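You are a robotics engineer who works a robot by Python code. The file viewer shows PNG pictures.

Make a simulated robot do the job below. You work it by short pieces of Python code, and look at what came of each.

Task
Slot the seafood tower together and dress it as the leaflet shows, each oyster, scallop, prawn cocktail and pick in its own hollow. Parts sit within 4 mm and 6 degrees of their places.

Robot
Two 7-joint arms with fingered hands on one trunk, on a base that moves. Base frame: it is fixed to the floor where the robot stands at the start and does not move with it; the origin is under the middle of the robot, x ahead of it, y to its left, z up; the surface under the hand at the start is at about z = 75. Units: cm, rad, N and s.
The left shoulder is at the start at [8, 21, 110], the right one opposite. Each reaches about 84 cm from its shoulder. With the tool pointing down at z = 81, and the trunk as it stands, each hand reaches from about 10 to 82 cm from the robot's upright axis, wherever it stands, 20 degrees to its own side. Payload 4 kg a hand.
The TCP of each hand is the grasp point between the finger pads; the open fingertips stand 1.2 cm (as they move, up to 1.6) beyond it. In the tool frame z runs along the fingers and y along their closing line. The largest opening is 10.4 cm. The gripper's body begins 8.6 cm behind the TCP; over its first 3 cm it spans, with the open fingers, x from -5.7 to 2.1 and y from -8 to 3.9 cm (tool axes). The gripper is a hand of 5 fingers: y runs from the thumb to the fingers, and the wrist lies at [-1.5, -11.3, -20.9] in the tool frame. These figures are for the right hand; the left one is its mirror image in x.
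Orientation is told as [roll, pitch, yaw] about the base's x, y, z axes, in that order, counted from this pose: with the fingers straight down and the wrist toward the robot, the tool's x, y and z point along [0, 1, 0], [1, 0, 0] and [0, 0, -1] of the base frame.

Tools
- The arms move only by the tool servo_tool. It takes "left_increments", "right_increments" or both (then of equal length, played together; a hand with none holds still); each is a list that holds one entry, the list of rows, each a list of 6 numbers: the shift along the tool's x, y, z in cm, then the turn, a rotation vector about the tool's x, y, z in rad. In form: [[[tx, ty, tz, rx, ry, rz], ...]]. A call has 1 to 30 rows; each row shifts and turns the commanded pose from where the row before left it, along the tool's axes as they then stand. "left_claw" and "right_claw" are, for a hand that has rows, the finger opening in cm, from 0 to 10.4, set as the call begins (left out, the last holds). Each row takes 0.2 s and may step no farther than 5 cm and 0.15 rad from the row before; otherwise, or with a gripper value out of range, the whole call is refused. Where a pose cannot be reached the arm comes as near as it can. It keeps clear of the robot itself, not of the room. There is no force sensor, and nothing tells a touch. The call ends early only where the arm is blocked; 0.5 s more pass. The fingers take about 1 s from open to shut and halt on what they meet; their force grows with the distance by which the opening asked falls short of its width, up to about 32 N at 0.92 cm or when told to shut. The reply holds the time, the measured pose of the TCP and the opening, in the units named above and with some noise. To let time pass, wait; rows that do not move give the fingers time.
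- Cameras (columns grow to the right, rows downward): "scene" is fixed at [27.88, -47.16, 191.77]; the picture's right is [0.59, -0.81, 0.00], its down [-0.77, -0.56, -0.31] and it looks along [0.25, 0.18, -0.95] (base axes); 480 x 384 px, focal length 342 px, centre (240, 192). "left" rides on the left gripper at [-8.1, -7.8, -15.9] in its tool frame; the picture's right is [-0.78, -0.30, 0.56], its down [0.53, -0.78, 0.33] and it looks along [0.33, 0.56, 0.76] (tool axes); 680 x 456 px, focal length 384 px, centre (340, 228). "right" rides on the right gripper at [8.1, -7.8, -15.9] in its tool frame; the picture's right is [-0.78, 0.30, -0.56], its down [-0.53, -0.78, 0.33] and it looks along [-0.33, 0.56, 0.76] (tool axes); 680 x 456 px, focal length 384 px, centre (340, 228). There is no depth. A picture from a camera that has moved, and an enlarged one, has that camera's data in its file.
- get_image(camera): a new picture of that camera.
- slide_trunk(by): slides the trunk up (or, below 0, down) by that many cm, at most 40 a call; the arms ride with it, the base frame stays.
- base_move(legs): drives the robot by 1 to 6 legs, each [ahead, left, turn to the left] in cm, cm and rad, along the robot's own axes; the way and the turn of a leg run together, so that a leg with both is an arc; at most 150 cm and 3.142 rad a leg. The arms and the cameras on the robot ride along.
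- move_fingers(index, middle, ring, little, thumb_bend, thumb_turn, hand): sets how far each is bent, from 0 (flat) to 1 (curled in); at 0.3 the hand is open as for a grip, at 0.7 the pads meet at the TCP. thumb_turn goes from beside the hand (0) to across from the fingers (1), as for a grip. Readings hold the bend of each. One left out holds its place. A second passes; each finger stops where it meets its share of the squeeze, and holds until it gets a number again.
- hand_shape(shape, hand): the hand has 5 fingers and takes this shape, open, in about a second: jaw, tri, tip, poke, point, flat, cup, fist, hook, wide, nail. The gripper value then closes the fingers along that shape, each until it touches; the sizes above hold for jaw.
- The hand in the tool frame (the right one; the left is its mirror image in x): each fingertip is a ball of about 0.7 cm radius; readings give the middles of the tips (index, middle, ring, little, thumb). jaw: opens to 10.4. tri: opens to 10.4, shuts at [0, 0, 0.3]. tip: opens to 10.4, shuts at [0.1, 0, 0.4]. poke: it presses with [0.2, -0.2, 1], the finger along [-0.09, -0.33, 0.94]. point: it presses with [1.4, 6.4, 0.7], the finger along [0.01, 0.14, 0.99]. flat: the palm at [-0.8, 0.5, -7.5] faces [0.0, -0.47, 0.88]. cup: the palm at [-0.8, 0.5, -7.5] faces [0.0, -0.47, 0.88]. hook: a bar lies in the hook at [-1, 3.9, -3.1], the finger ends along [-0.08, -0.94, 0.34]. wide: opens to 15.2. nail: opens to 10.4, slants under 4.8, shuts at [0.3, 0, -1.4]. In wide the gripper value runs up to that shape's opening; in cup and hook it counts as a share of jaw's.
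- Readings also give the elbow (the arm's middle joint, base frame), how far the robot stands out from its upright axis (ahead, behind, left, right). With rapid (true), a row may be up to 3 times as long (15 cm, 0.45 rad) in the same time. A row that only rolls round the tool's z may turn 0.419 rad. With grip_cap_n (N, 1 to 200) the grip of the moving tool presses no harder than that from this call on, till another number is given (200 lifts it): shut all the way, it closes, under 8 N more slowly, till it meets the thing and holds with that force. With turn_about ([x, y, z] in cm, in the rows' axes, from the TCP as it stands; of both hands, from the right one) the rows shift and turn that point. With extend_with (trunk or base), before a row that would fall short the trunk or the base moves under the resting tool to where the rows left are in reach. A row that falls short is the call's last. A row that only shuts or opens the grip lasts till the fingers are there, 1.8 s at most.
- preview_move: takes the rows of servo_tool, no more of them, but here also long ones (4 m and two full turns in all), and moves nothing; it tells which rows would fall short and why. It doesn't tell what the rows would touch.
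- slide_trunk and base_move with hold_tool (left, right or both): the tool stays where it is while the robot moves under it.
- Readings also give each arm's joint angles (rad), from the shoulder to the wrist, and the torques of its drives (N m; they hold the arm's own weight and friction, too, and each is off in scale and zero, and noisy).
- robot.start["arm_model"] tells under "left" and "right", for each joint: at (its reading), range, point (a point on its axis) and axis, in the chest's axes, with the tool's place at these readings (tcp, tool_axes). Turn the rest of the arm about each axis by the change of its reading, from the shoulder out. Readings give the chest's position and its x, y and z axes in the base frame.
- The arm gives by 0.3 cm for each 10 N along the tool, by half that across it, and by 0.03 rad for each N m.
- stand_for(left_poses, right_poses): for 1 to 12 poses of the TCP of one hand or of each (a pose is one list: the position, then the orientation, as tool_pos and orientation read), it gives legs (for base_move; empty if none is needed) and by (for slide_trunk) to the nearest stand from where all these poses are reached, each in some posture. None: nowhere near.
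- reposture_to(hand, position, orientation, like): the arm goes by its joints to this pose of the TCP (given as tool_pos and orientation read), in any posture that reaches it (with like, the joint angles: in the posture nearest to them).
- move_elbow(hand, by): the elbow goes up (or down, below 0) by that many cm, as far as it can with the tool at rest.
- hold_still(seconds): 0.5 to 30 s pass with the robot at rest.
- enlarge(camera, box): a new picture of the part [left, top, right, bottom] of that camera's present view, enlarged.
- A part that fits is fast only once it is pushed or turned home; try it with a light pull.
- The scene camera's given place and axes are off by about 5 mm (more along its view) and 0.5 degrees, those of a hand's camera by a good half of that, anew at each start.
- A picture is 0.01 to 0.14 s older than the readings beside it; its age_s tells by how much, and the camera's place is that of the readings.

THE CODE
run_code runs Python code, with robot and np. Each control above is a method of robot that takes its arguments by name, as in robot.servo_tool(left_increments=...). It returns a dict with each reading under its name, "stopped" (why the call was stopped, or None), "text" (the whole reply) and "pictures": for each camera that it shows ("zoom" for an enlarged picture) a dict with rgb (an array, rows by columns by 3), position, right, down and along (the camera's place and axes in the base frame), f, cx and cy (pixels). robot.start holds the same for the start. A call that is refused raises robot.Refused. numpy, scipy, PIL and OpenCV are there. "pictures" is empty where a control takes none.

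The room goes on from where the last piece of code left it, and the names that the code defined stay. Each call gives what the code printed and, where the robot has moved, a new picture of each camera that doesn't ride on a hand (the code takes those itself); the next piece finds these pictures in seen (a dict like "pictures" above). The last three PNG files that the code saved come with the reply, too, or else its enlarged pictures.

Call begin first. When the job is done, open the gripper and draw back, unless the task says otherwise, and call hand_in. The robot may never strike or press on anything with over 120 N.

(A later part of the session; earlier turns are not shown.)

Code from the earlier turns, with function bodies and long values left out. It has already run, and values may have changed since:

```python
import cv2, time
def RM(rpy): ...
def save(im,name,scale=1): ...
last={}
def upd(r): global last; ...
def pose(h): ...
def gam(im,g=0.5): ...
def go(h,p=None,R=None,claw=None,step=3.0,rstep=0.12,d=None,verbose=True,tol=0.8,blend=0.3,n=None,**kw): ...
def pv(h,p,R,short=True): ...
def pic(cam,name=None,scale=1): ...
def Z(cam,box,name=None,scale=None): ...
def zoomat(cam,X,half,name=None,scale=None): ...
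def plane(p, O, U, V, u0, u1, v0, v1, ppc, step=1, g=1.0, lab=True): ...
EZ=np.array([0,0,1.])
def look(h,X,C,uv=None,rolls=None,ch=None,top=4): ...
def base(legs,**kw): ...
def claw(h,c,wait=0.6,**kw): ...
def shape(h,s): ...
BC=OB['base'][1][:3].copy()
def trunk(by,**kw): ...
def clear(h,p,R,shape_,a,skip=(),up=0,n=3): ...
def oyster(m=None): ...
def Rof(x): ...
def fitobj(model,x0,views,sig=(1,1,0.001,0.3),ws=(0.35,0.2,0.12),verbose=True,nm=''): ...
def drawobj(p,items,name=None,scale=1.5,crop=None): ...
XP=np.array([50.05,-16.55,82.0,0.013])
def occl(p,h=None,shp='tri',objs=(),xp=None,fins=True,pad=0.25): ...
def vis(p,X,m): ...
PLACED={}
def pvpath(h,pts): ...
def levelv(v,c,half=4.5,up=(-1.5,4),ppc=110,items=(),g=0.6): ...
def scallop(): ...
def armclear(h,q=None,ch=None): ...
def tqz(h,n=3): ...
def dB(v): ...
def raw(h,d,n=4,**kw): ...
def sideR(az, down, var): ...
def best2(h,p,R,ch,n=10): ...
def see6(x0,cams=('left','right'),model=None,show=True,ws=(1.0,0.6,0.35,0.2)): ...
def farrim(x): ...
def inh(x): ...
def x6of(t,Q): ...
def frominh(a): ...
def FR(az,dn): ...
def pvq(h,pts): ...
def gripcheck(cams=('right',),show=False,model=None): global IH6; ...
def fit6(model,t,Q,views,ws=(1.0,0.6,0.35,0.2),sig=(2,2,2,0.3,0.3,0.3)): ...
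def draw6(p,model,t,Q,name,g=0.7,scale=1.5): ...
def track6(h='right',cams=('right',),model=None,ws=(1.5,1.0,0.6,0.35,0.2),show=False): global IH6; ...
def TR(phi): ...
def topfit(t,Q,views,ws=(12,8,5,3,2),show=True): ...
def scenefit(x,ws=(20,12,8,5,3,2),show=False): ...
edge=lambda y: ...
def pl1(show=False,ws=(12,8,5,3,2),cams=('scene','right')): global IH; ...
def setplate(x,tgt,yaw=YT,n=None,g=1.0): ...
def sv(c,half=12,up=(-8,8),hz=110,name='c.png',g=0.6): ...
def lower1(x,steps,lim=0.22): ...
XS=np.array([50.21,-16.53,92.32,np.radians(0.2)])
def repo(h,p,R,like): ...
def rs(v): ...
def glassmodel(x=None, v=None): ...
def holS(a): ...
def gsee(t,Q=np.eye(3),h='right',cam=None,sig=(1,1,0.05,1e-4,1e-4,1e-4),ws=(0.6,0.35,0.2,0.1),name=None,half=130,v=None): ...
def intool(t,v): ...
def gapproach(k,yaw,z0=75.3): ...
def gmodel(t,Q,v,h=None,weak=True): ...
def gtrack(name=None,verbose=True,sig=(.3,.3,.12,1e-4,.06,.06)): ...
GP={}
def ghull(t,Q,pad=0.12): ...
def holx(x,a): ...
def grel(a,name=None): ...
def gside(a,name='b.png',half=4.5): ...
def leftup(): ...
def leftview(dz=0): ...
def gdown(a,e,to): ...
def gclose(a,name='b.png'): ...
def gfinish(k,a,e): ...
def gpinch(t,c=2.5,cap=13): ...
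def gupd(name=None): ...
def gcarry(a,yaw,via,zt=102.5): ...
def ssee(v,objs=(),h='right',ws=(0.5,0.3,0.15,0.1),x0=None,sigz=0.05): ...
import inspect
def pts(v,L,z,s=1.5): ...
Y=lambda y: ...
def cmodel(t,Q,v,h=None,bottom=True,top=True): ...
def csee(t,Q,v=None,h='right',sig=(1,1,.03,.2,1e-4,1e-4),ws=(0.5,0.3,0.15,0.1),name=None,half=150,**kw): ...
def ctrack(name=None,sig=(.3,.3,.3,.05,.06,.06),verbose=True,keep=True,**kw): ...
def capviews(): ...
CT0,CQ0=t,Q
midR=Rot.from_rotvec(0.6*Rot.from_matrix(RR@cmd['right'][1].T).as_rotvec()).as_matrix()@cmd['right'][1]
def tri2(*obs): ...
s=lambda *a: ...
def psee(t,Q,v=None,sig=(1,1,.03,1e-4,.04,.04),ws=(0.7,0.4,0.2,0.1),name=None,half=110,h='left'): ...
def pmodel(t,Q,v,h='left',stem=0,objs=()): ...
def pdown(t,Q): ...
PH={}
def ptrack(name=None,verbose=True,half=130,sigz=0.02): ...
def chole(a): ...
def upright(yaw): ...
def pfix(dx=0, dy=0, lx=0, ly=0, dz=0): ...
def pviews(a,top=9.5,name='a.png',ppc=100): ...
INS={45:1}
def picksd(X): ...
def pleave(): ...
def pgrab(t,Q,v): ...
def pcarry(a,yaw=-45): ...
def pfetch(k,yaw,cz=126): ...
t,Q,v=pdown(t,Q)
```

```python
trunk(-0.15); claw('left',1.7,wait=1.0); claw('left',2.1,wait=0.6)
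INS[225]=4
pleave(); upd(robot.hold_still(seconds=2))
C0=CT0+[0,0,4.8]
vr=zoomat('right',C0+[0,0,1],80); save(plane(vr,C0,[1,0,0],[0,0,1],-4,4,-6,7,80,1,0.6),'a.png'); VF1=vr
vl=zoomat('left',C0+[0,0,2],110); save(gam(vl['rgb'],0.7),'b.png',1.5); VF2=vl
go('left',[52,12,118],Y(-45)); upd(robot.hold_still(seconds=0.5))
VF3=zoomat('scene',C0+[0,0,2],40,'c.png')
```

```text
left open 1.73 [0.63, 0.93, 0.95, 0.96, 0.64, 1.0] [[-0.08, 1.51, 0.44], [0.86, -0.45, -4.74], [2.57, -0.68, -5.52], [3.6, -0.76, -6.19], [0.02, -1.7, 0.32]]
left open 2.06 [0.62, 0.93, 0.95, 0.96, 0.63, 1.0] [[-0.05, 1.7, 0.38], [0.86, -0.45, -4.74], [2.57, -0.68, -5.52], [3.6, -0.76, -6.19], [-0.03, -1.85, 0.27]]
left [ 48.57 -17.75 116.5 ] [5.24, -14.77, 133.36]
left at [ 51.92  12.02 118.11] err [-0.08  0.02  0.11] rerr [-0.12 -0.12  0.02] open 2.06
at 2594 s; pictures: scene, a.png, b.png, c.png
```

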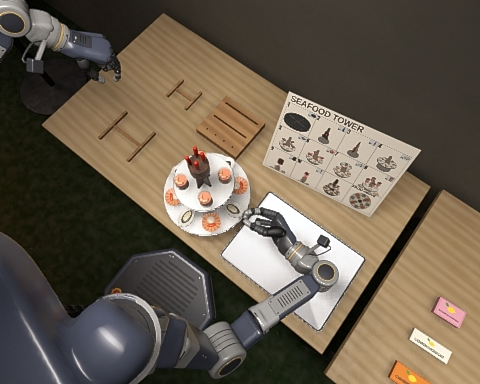

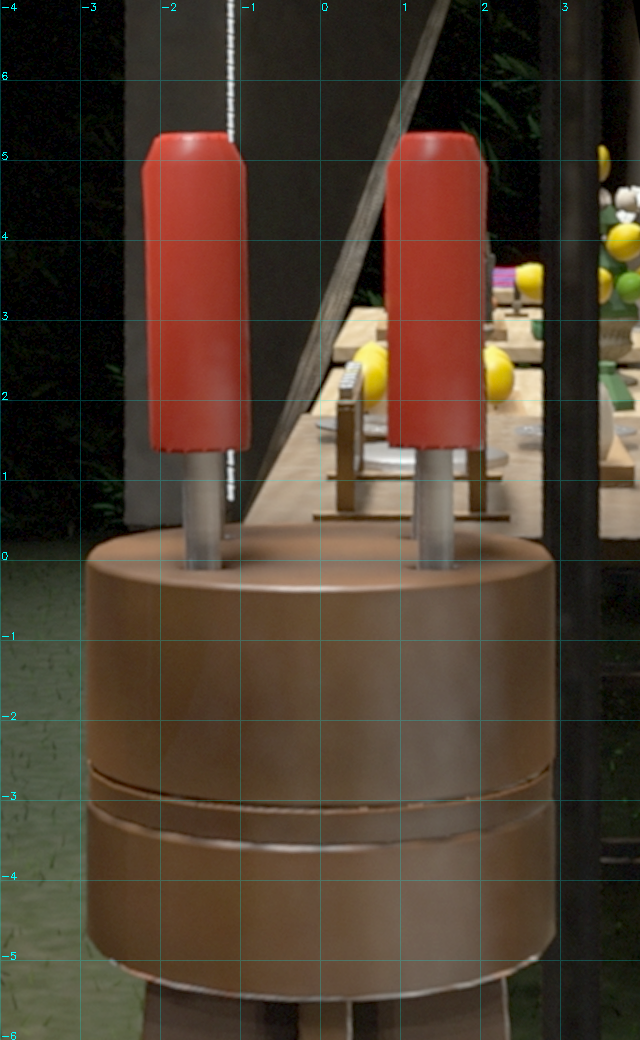

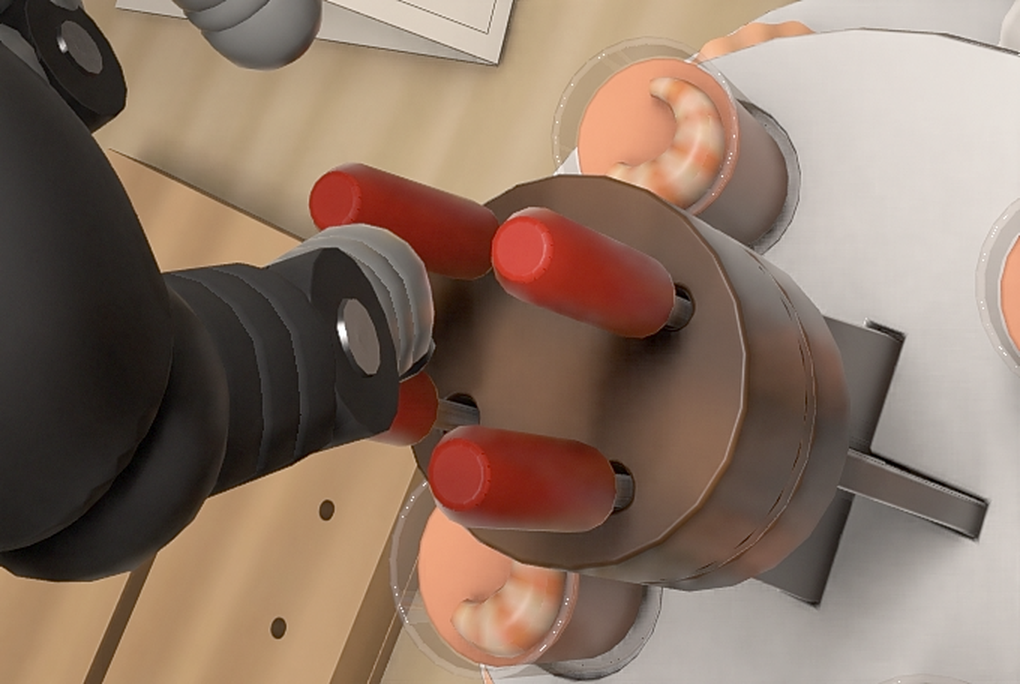

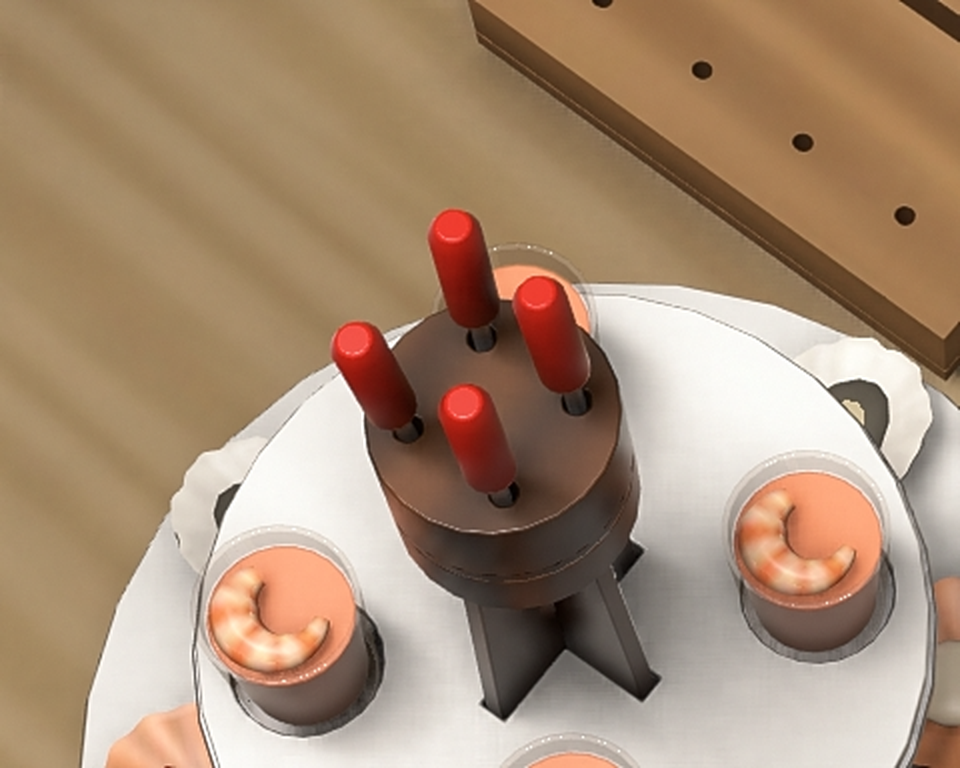

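```python
tops=pts(VF3,[(452,228),(536,295),(352,340),(463,403)],106.2+5.25,2); hol=pts(VF3,[(481,339),(577,403),(407,430),(503,494)],106.2,2)
d=(tops-hol)[:,:2]; print(hol.round(2),d.round(2),np.degrees(np.linalg.norm(d,axis=1)/7.8).round(1))
zoomat('scene',np.array([50.1,-16.5,90]),62,'a.png')
Z('scene',[300,130,400,220],'b.png')
print(PLACED)
vr=pic('right'); save(levelv(vr,np.array([50.1,-16.5,95.]),18,(-22,18),28,g=0.7),'c.png')
```

```text
[[ 51.4  -15.03 106.2 ]
 [ 51.43 -17.76 106.2 ]
 [ 48.67 -15.05 106.2 ]
 [ 48.71 -17.76 106.2 ]] [[ 0.21  0.13]
 [-0.    0.43]
 [-0.36  0.26]
 [-0.17  0.15]] [1.8 3.2 3.3 1.7]
{'O3': array([ 50.19, -27.36,  83.5 ,   7.87]), 'O2': array([ 39.24, -16.69,  83.4 ,   0.01]), 'O4': array([49.91, -5.74, 83.4 , -1.56]), 'O1': array([ 60.86, -16.41,  83.4 ,  -3.13]), 'S2': array([57.59, -8.81, 83.4 , -2.34]), 'S3': array([42.31, -9.01, 83.4 , -0.77]), 'S1': array([ 42.51, -24.29,  83.4 ,   0.8 ]), 'S4': array([ 57.79, -24.09,  83.4 ,   2.37])}
at 2594 s; pictures: a.png, b.png, c.png
```

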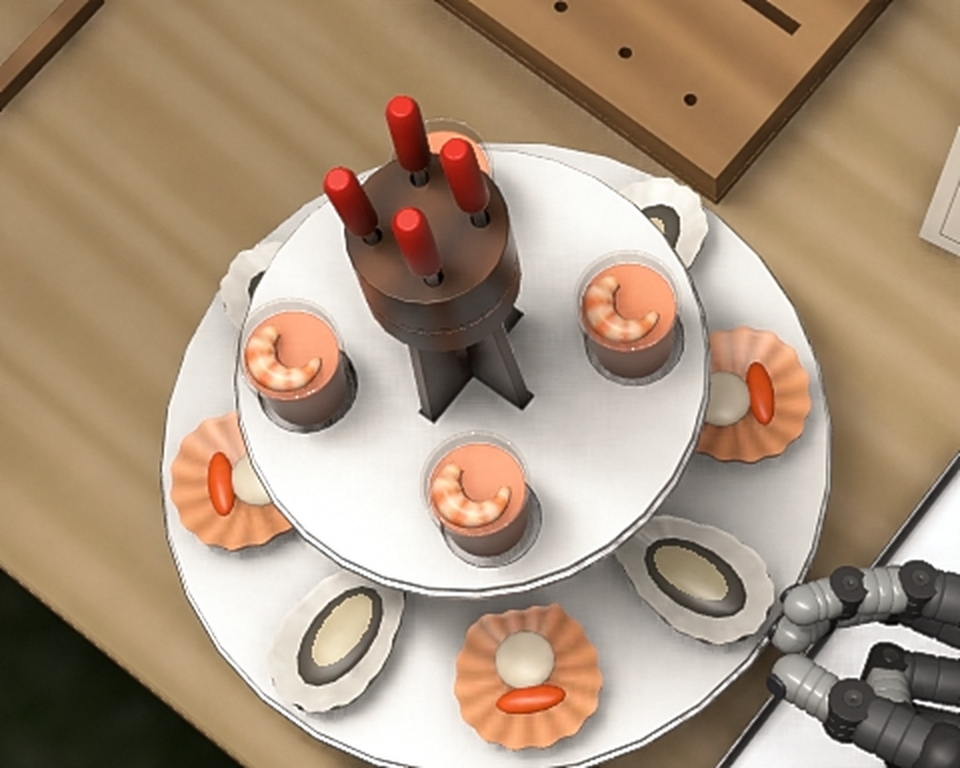

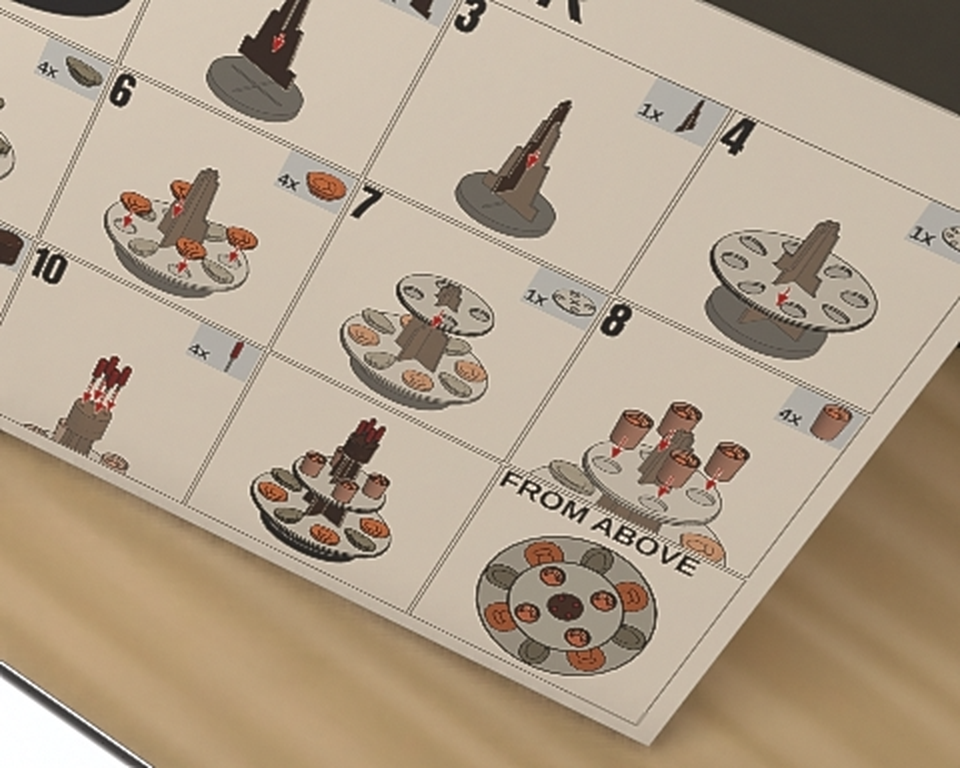

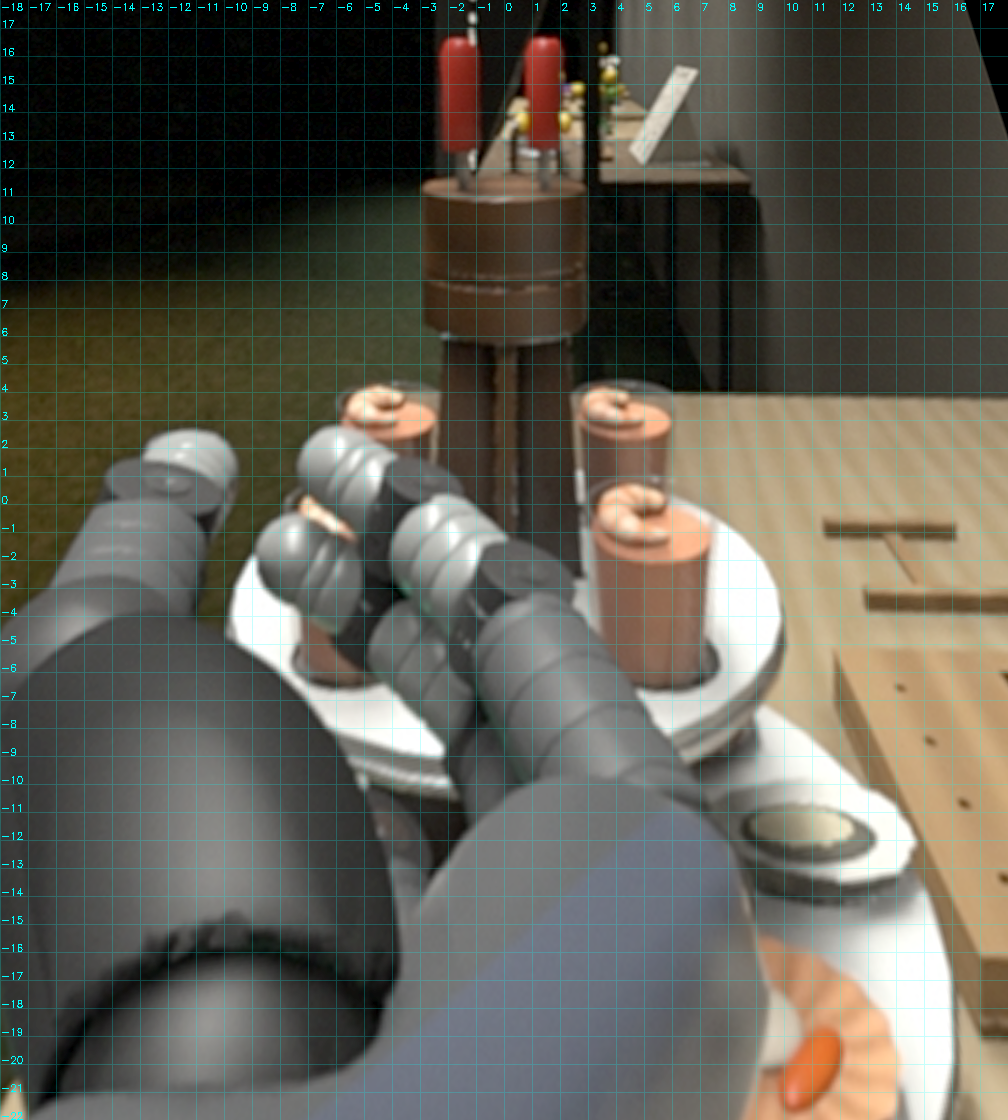

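```python
go('right',d=[0,-12,0])
trunk(-6)
L=look('right',[50.1,-16.5,93],np.array([50.1,-68,97.]),uv=(150,190),top=5)
for p_,R_,q_ in L[:5]: print(clear('right',p_,R_,'tri',1.0), pv('right',p_,R_))
```

```text
right at [ 45.81 -47.67 103.44] err [ 0.03  0.22 -0.03] rerr [ 0.04  0.   -0.2 ] open 1.06
at 2597 s; pictures: scene
```

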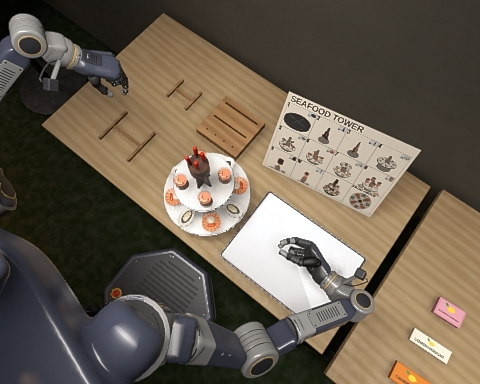

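```python
print(last['right_joint angles'],last['chest position'])
for C,uv in [((50.1,-58,100),(230,200)),((50.1,-56,98),(230,200)),((46,-58,100),(220,200))]:
    print(C); L=look('right',[50.1,-16.5,94],np.array(C,float),uv=uv,top=8)
```

```text
[1.103, 0.805, -0.857, 0.578, 1.88, -1.995, 0.038] [5.26, -14.75, 127.56]
(50.1, -58, 100)
0.86 tcp [ 43.16 -40.6   96.57] rpy [2.41 1.06 0.89] q [ 1.5   0.84 -1.62  1.08  2.21 -1.65  0.84] elb [ 12.59 -58.02 107.59] wr [ 40.5  -64.24  98.27]
0.86 tcp [ 43.48 -40.8   95.22] rpy [2.16 0.92 0.7 ] q [ 1.43  0.81 -1.58  0.98  2.2  -1.66  0.6 ] elb [ 13.93 -57.36 106.89] wr [ 41.2  -64.51  96.44]
0.87 tcp [ 44.06 -40.98  93.97] rpy [1.98 0.76 0.6 ] q [ 1.35  0.79 -1.52  0.87  2.21 -1.69  0.35] elb [ 15.72 -56.76 106.43] wr [ 42.26 -64.75  94.77]
0.87 tcp [ 43.12 -40.4   97.95] rpy [2.8  1.16 1.21] q [ 1.54  0.87 -1.65  1.16  2.22 -1.63  1.08] elb [ 11.73 -58.74 108.45] wr [ 40.17 -63.96 100.21]
0.88 tcp [ 44.88 -41.14  92.85] rpy [1.84 0.59 0.54] q [ 1.24  0.78 -1.45  0.74  2.22 -1.72  0.1 ] elb [ 17.93 -56.14 106.22] wr [ 43.64 -64.95  93.35]
0.89 tcp [ 43.18 -40.32  98.53] rpy [3.   1.18 1.38] q [ 1.55  0.89 -1.66  1.19  2.22 -1.63  1.19] elb [ 11.51 -59.03 108.82] wr [ 40.15 -63.84 101.03]
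0.9 tcp [ 45.91 -41.27  91.92] rpy [1.73 0.42 0.51] q [ 1.11  0.79 -1.37  0.59  2.24 -1.76 -0.14] elb [ 20.53 -55.41 106.3 ] wr [ 45.27 -65.12  92.23]
0.9 tcp [ 43.53 -40.13  99.86] rpy [-2.76  1.17  1.83] q [ 1.55  0.92 -1.66  1.25  2.24 -1.63  1.43] elb [ 11.33 -59.66 109.66] wr [ 40.39 -63.56 102.99]
(50.1, -56, 98)
0.85 tcp [ 43.16 -38.47  95.33] rpy [2.47 1.02 0.94] q [ 1.49  0.77 -1.62  1.07  2.18 -1.63  0.83] elb [ 12.7  -56.59 106.09] wr [ 40.49 -62.16  96.03]
0.86 tcp [ 43.47 -38.61  93.98] rpy [2.21 0.89 0.75] q [ 1.42  0.74 -1.56  0.97  2.18 -1.65  0.58] elb [ 14.07 -55.88 105.44] wr [ 41.19 -62.35  94.18]
0.87 tcp [ 44.05 -38.74  92.71] rpy [2.03 0.74 0.63] q [ 1.32  0.72 -1.49  0.85  2.19 -1.68  0.33] elb [ 15.9  -55.25 105.04] wr [ 42.25 -62.52  92.51]
0.87 tcp [ 43.12 -38.33  96.72] rpy [2.84 1.12 1.24] q [ 1.53  0.8  -1.66  1.15  2.2  -1.62  1.07] elb [ 11.83 -57.39 106.92] wr [ 40.17 -61.96  97.98]
0.88 tcp [ 44.87 -38.85  91.59] rpy [1.88 0.57 0.57] q [ 1.2   0.72 -1.41  0.71  2.21 -1.71  0.08] elb [ 18.16 -54.61 104.9 ] wr [ 43.62 -62.66  91.08]
0.88 tcp [ 43.19 -38.27  97.3 ] rpy [3.03 1.14 1.4 ] q [ 1.54  0.82 -1.67  1.19  2.2  -1.62  1.17] elb [ 11.61 -57.72 107.29] wr [ 40.15 -61.88  98.8 ]
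0.9 tcp [ 45.9  -38.94  90.64] rpy [1.77 0.4  0.53] q [ 1.06  0.74 -1.32  0.56  2.23 -1.75 -0.17] elb [ 20.83 -53.85 105.04] wr [ 45.25 -62.78  89.95]
0.9 tcp [ 43.54 -38.13  98.64] rpy [-2.78  1.13  1.81] q [ 1.55  0.86 -1.68  1.25  2.22 -1.62  1.42] elb [ 11.42 -58.43 108.1 ] wr [ 40.39 -61.68 100.77]
(46, -58, 100)
0.85 tcp [ 42.11 -40.8   92.82] rpy [1.86 0.66 0.45] q [ 1.52  0.71 -1.55  0.98  2.13 -1.63  0.25] elb [ 11.91 -55.29 104.91] wr [ 38.41 -64.33  93.96]
0.85 tcp [ 43.14 -41.05  91.82] rpy [1.74 0.49 0.41] q [ 1.41  0.71 -1.46  0.87  2.15 -1.65  0.01] elb [ 14.05 -54.99 104.66] wr [ 39.91 -64.66  92.73]
0.86 tcp [ 44.35 -41.28  91.04] rpy [1.64 0.32 0.4 ] q [ 1.29  0.71 -1.38  0.74  2.17 -1.68 -0.22] elb [ 16.44 -54.77 104.71] wr [ 41.63 -64.96  91.83]
0.88 tcp [ 45.7  -41.48  90.53] rpy [1.54 0.14 0.4 ] q [ 1.16  0.74 -1.29  0.62  2.2  -1.72 -0.45] elb [ 18.99 -54.49 105.01] wr [ 43.5  -65.22  91.29]
0.9 tcp [ 41.3  -40.55  94.  ] rpy [2.   0.83 0.52] q [ 1.61  0.75 -1.65  1.09  2.16 -1.59  0.48] elb [ 10.08 -56.16 105.86] wr [ 37.19 -64.    95.46]
0.91 tcp [ 47.13 -41.66  90.29] rpy [ 1.44 -0.03  0.43] q [ 1.04  0.77 -1.21  0.49  2.22 -1.76 -0.68] elb [ 21.61 -54.12 105.56] wr [ 45.44 -65.44  91.13]
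0.94 tcp [ 40.75 -40.3   95.33] rpy [2.21 0.98 0.65] q [ 1.67  0.85 -1.79  1.19  2.25 -1.53  0.68] elb [  8.83 -58.06 108.06] wr [ 36.29 -63.66  97.17]
0.95 tcp [ 48.58 -41.8   90.34] rpy [ 1.34 -0.2   0.47] q [ 0.92  0.81 -1.14  0.36  2.23 -1.81 -0.9 ] elb [ 24.23 -53.63 106.35] wr [ 47.39 -65.6   91.36]
at 2597 s; pictures: none, as the robot has not moved
```

```python
RP2=np.array([43.16,-40.6,96.57]); RR2=RM([2.41,1.06,0.89]); print(pv('right',RP2,RR2),clear('right',RP2,RR2,'tri',1.0))
go('right',RP2,RR2); upd(robot.hold_still(seconds=0.6))
vr=pic('right'); c=np.array([50.1,-16.5,75.]); save(plane(vr,c,[1,0,0],[0,0,1],-17,17,-6,39,25,2,0.6),'a.png'); print(vr['position'])
z1=zoomat('right',c+[0,0,4],150); z2=zoomat('right',c+[0,0,28],150)
for z in (z1,z2):
    for k in ('position','right','down','along'): z[k]=vr[k]
save(plane(z1,c,[1,0,0],[0,0,1],-12,12,-8,18,42,1,0.5),'b.png')
save(plane(z2,c,[1,0,0],[0,0,1],-10,10,14,38,48,1,0.6),'c.png')
```

```text
True [(13.01, 'tray'), (13.17, 'table'), (13.98, 'O3')]
right at [ 43.31 -40.37  96.84] err [0.15 0.23 0.27] rerr [-0.24 -0.02 -0.04] open 1.06
[ 50.35 -57.67 100.25]
at 2599 s; pictures: scene, a.png, b.png, c.png
```

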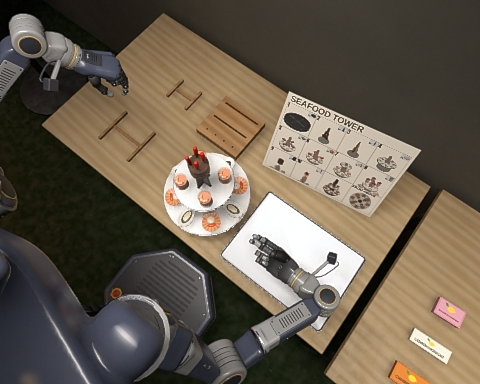

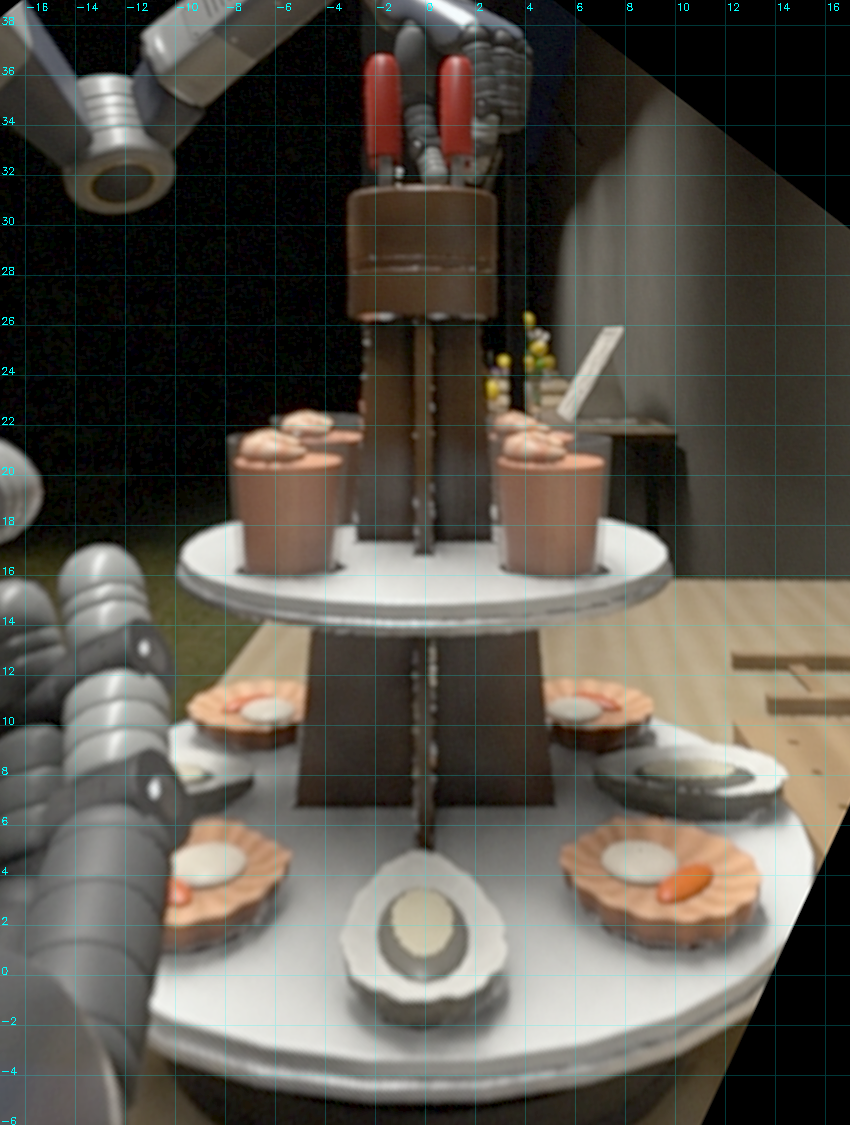

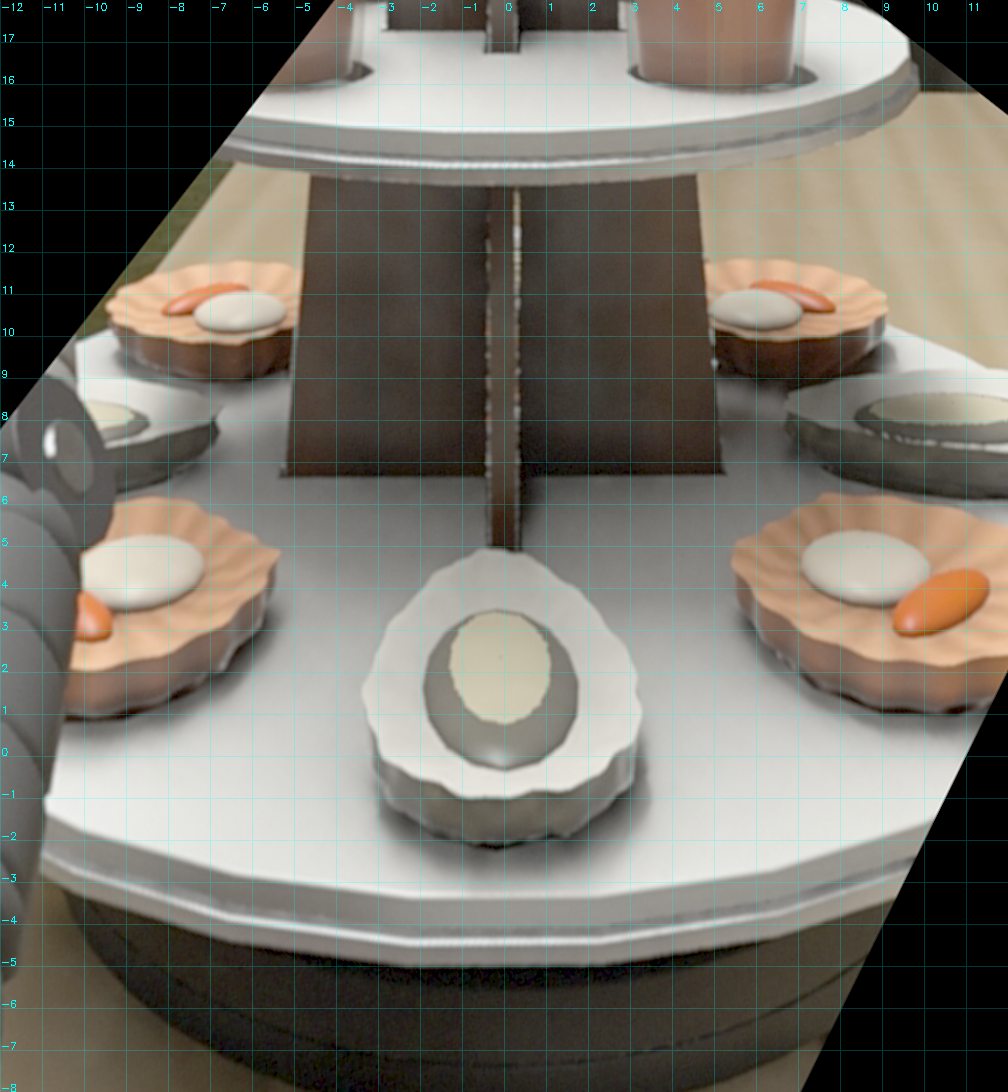

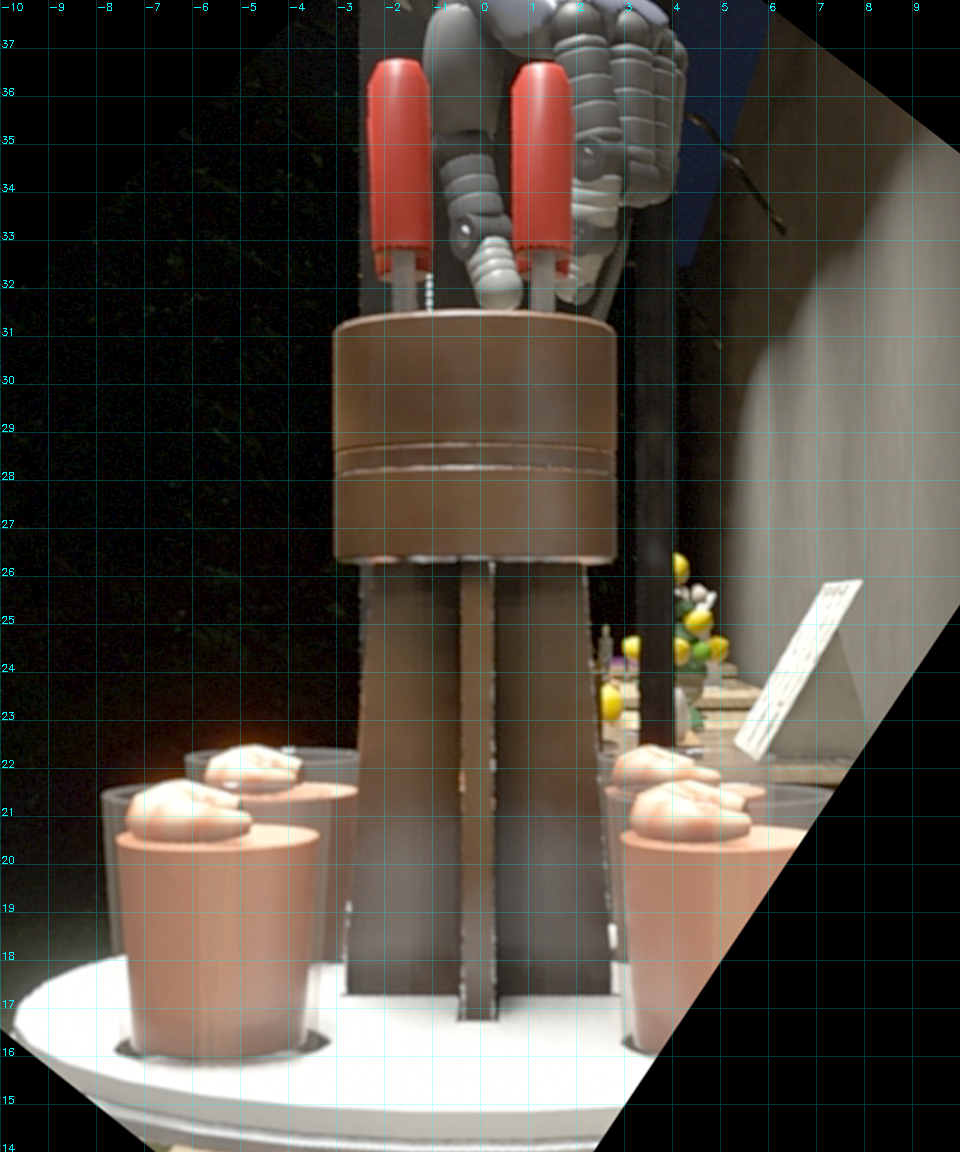

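```python
ims=[]
def shellfit(k,v):
    model=oyster() if k[0]=='O' else scallop(); x0=PLACED[k]
    # hide what lies behind the small plate or the fins
    th=np.arange(0,6.28,0.1); disc=np.vstack([np.c_[XS[0]+9.8*np.cos(th),XS[1]+9.8*np.sin(th),np.full(len(th),z)] for z in (91.2,92.4)])
    m=occl(v,None,objs=[disc]+[ghull(g,np.eye(3)) for g in GP.values()],fins=False)
    M=[(X[j],N[j],c) for X,N,c in model for j in [vis(v,X@Rof(x0).T+x0[:3],m)] if j.any()]
    x=fitobj(M,x0,[v],verbose=False); print(k,v['cam'],'moved',(x-x0)[:2].round(2),'yaw %.1f'%np.degrees(x[3]-x0[3]),'pts',sum(len(m_[0]) for m_ in M))
    return cv2.resize(drawobj(v,[(M,x)],None,1.5),(400,300))
for k in ('O2','O3','S1','S3','S4'): ims.append(shellfit(k,zoomat('scene',PLACED[k][:3],40)))
L=look('left',[54,-9,83.4],np.array([62,12,108.]),uv=(470,200),top=3)
for p_,R_,q_ in L[:3]: print(clear('left',p_,R_,'tip',2.0),armclear('left',q_)[0],pv('left',p_,R_))
```

```text
O2 scene moved [0.03 0.02] yaw 1.0 pts 70
O3 scene moved [-0.12 -0.02] yaw 1.9 pts 70
S1 scene moved [-0.27 -0.11] yaw 0.6 pts 230
S3 scene moved [-0.09  0.16] yaw -3.5 pts 192
S4 scene moved [ 0.15 -0.04] yaw 1.1 pts 196
0.77 tcp [52.75  5.84 92.25] rpy [-0.86  0.96 -0.06] q [ 0.89  1.1  -1.5   1.    1.79 -1.45  0.62] elb [ 28.42  28.31 113.65] wr [ 57.49  22.39 108.75]
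0.77 tcp [53.92  6.35 91.44] rpy [-0.9   0.83 -0.24] q [ 0.82  1.09 -1.45  0.87  1.8  -1.46  0.36] elb [ 29.77  27.05 113.29] wr [ 59.04  22.95 107.77]
0.78 tcp [51.78  5.13 93.17] rpy [-0.75  1.08  0.18] q [ 0.94  1.12 -1.54  1.11  1.79 -1.45  0.88] elb [ 27.46  29.3  114.24] wr [ 56.18  21.56 109.89]
[(10.2, 'O4'), (10.61, 'big'), (11.9, 'small')] (28.0, 'table') True
[(10.41, 'O4'), (10.48, 'big'), (12.51, 'small')] (27.0, 'table') True
[(10.15, 'O4'), (10.82, 'big'), (11.1, 'small')] (28.3, 'C1') True
at 2599 s; pictures: scene, 4243_zoom.png, 4245_zoom.png, 4247_zoom.png
```

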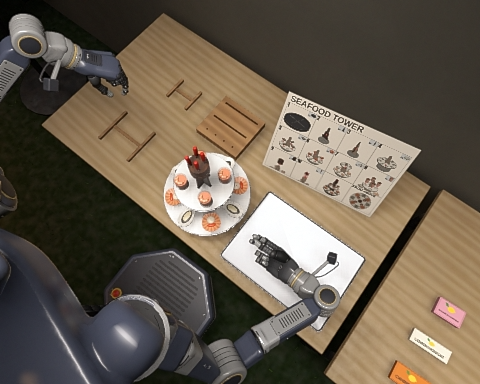

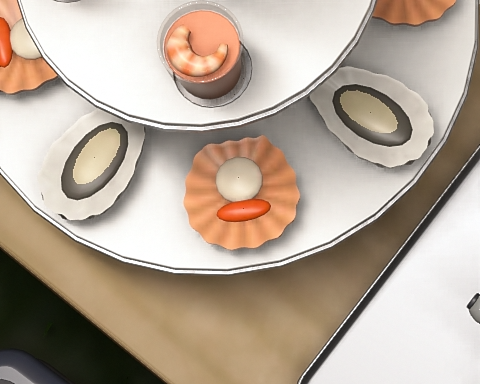

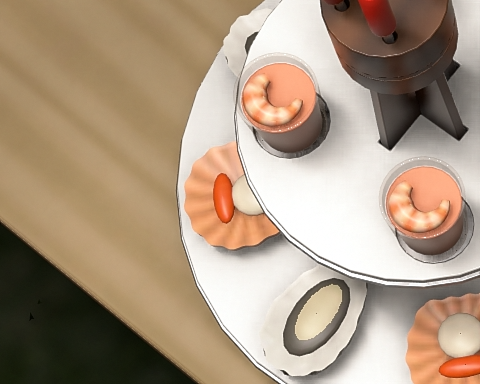

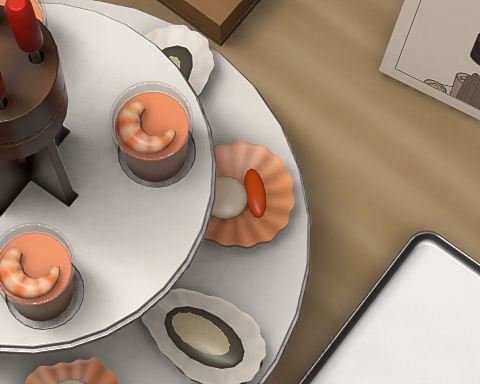

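```python
print(XP,BC); 
for k,x in PLACED.items():
    d=x[:2]-XP[:2]; print(k,np.linalg.norm(d).round(2),np.degrees(np.arctan2(d[1],d[0])).round(1),np.degrees(x[3]).round(1))
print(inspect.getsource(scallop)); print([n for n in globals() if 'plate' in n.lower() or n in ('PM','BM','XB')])
q=zoomat('scene',PLACED['S1'][:3],16); x=fitobj(scallop(),PLACED['S1'],[q]); drawobj(q,[(scallop(),x),(scallop(),PLACED['S1'])],'a.png',2)
q=zoomat('scene',PLACED['S1'][:3],40); x=fitobj(scallop(),PLACED['S1'],[q]); print(x-PLACED['S1'])
```

```text
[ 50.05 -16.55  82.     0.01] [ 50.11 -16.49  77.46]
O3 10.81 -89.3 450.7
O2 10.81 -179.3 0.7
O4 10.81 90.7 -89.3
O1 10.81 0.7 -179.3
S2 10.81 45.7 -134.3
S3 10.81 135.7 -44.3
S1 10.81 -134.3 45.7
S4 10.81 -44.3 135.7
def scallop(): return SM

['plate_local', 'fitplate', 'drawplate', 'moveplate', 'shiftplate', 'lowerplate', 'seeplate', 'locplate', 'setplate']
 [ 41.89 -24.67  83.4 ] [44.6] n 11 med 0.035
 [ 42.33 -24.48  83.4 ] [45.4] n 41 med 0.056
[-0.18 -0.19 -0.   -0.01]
at 2599 s; pictures: a.png
```

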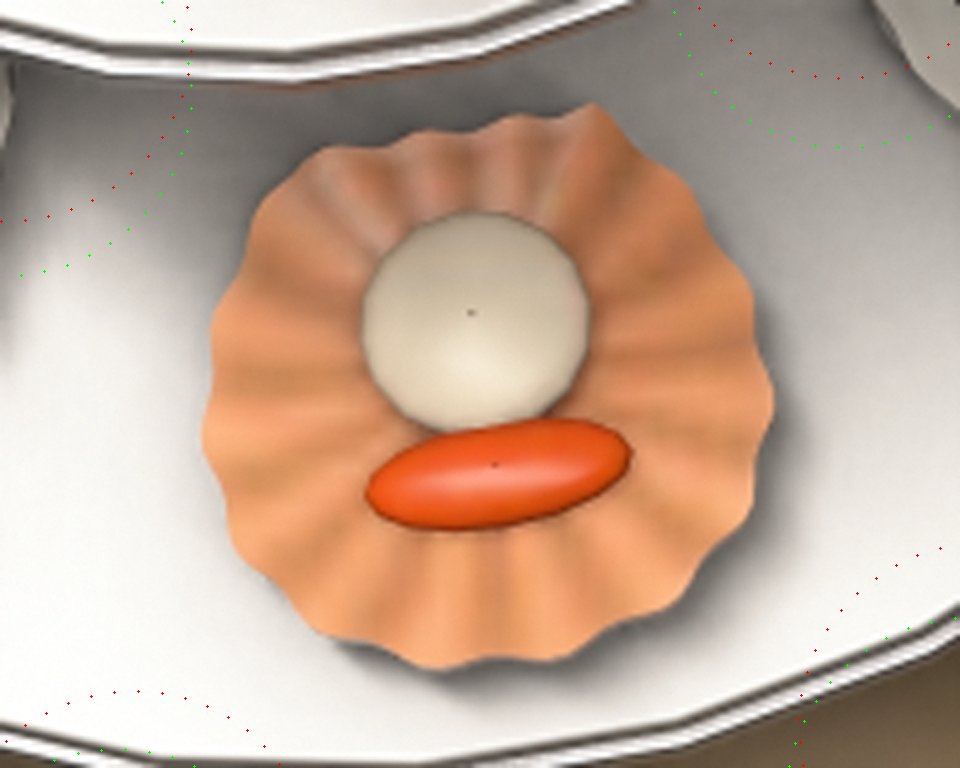

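```python
def rect(k,v,z=83.4,half=4.2,ppc=55):
    x=PLACED[k]; u=np.array([np.cos(x[3]),np.sin(x[3]),0]); w=np.cross(EZ,u)
    im=plane(v,np.r_[x[:2],z],u,w,-half,half,-half,half,ppc,1,0.8)
    cv2.putText(im,k+' '+v['cam'],(10,im.shape[0]-10),0,0.7,(255,0,0),2); return im
go('left',L[0][0]+[0,4,6],L[0][1]); go('left',L[0][0],L[0][1]); upd(robot.hold_still(seconds=0.6))
R_={}
for k in ('O2','O3','S1','S3','S4'): R_[k]=rect(k,zoomat('scene',PLACED[k][:3],22))
for k in ('O1','O4','S2'):
    v=zoomat('left',PLACED[k][:3],80); R_[k]=rect(k,v)
    if k[0]=='O': shellfit(k,v)
save(np.vstack([np.hstack([R_['S1'],R_['S2']]),np.hstack([R_['S3'],R_['S4']])]),'a.png')
save(np.vstack([np.hstack([R_['O1'],R_['O2']]),np.hstack([R_['O3'],R_['O4']])]),'b.png')
vl=pic('left'); save(gam(vl['rgb'],0.7),'c.png',1.5)
```

```text
left at [52.7   9.76 98.26] err [-0.05 -0.08  0.01] rerr [0.08 0.09 0.05] open 2.06
left at [52.58  5.87 92.4 ] err [-0.17  0.03  0.15] rerr [ 0.17  0.08 -0.21] open 2.06
O1 left moved [-0.07  0.28] yaw -2.4 pts 70
O4 left moved [-0.06  0.1 ] yaw 2.7 pts 70
at 2605 s; pictures: scene, a.png, b.png, c.png
```

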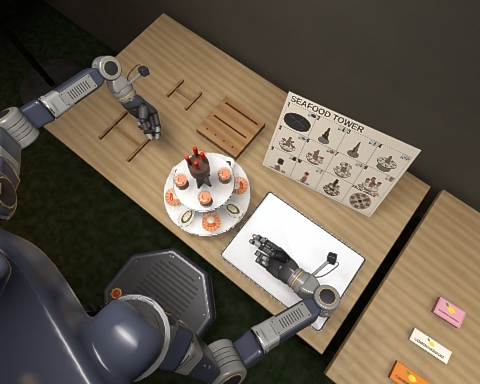

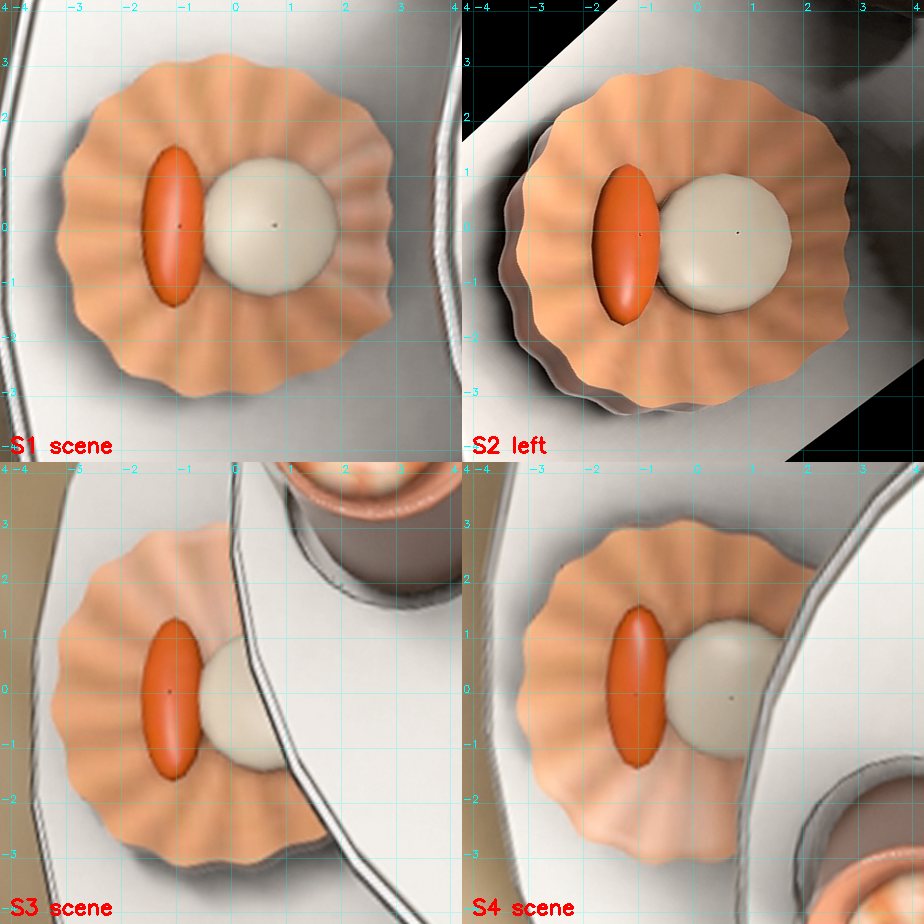

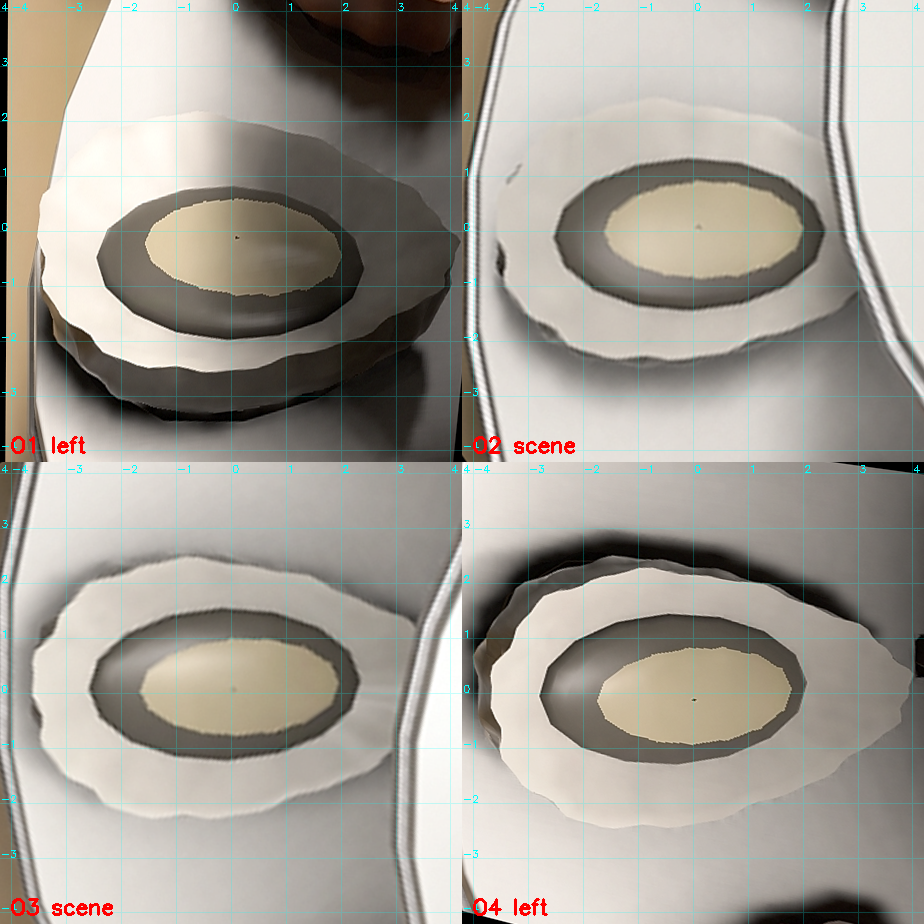

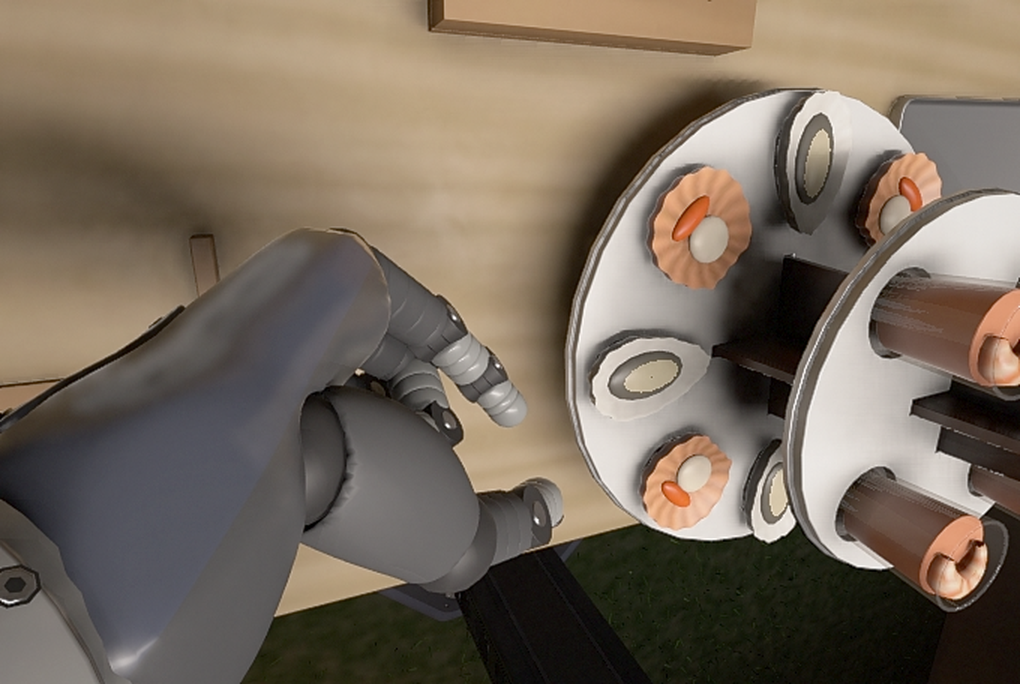

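```python
go('left',L[0][0]+[0,6,8],L[0][1]); go('left',[46,24,108],Y(-35))
go('right',RP2+[0,-5,5],RR2)
pth=[(np.array([46,-46,104.]),midR),(np.array([42,-50,106.]),Y(20))]; print(pvpath('right',pth))
for p_,R_ in pth: go('right',p_,R_)
for h in ('left','right'): shape(h,'jaw'); claw(h,9.0,wait=0.5)
print(last['stands out'],pose('left')[0],pose('right')[0],armclear('left')[0],armclear('right')[0])
base([[-25,0,0]])
upd(robot.hold_still(seconds=5))
zoomat('scene',np.array([50.1,-16.5,90]),62,'a.png')
save(rect('O1',zoomat('scene',PLACED['O1'][:3],22),ppc=90),'b.png')
pic('scene','c.png',2)
```

```text
left at [ 52.82  11.82 100.45] err [ 0.07 -0.02  0.2 ] rerr [0.14 0.14 0.01] open 2.06
left at [ 45.85  24.13 108.12] err [-0.15  0.13  0.12] rerr [0.1  0.14 0.11] open 2.06
right at [ 43.2  -45.65 101.63] err [ 0.04 -0.05  0.06] rerr [-0.25 -0.12 -0.12] open 1.06
every row is in reach
right fingertips at the last pose, as now bent (base frame): [[42.9, -48.7, 105.5], [43.6, -50.3, 105.5], [42.2, -52.5, 111.4], [42.4, -53.6, 112.0], [40.9, -50.4, 105.6]]
True
right at [ 46.1  -46.11 103.9 ] err [ 0.1  -0.11 -0.1 ] rerr [-0.19 -0.02  0.35] open 1.06
right at [ 41.95 -49.88 105.95] err [-0.05  0.12 -0.05] rerr [0.18 0.01 0.23] open 1.06
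left open 8.99 [0.35, 0.35, 0.35, 0.36, 0.36, 0.98] [[-0.61, 5.14, 0.35], [1.11, 5.26, 0.4], [2.74, 5.32, -0.05], [4.27, 5.34, -1.7], [-0.02, -5.28, 0.31]]
right open 8.78 [0.35, 0.35, 0.36, 0.37, 0.37, 0.98] [[0.67, 5.21, 0.4], [-1.04, 5.29, 0.34], [-2.69, 5.23, 0.06], [-4.27, 5.05, -1.63], [0.05, -5.29, 0.26]]
[48.6, 27.0, 54.5, 51.4] [ 45.82  24.12 108.09] [ 41.94 -49.88 105.96] (32.4, 'table') (27.4, 'table')
base [-19.59, -14.81, -0.008] [-19.75, -14.58, 127.57]
at 2628 s; pictures: scene, a.png, b.png, c.png
```

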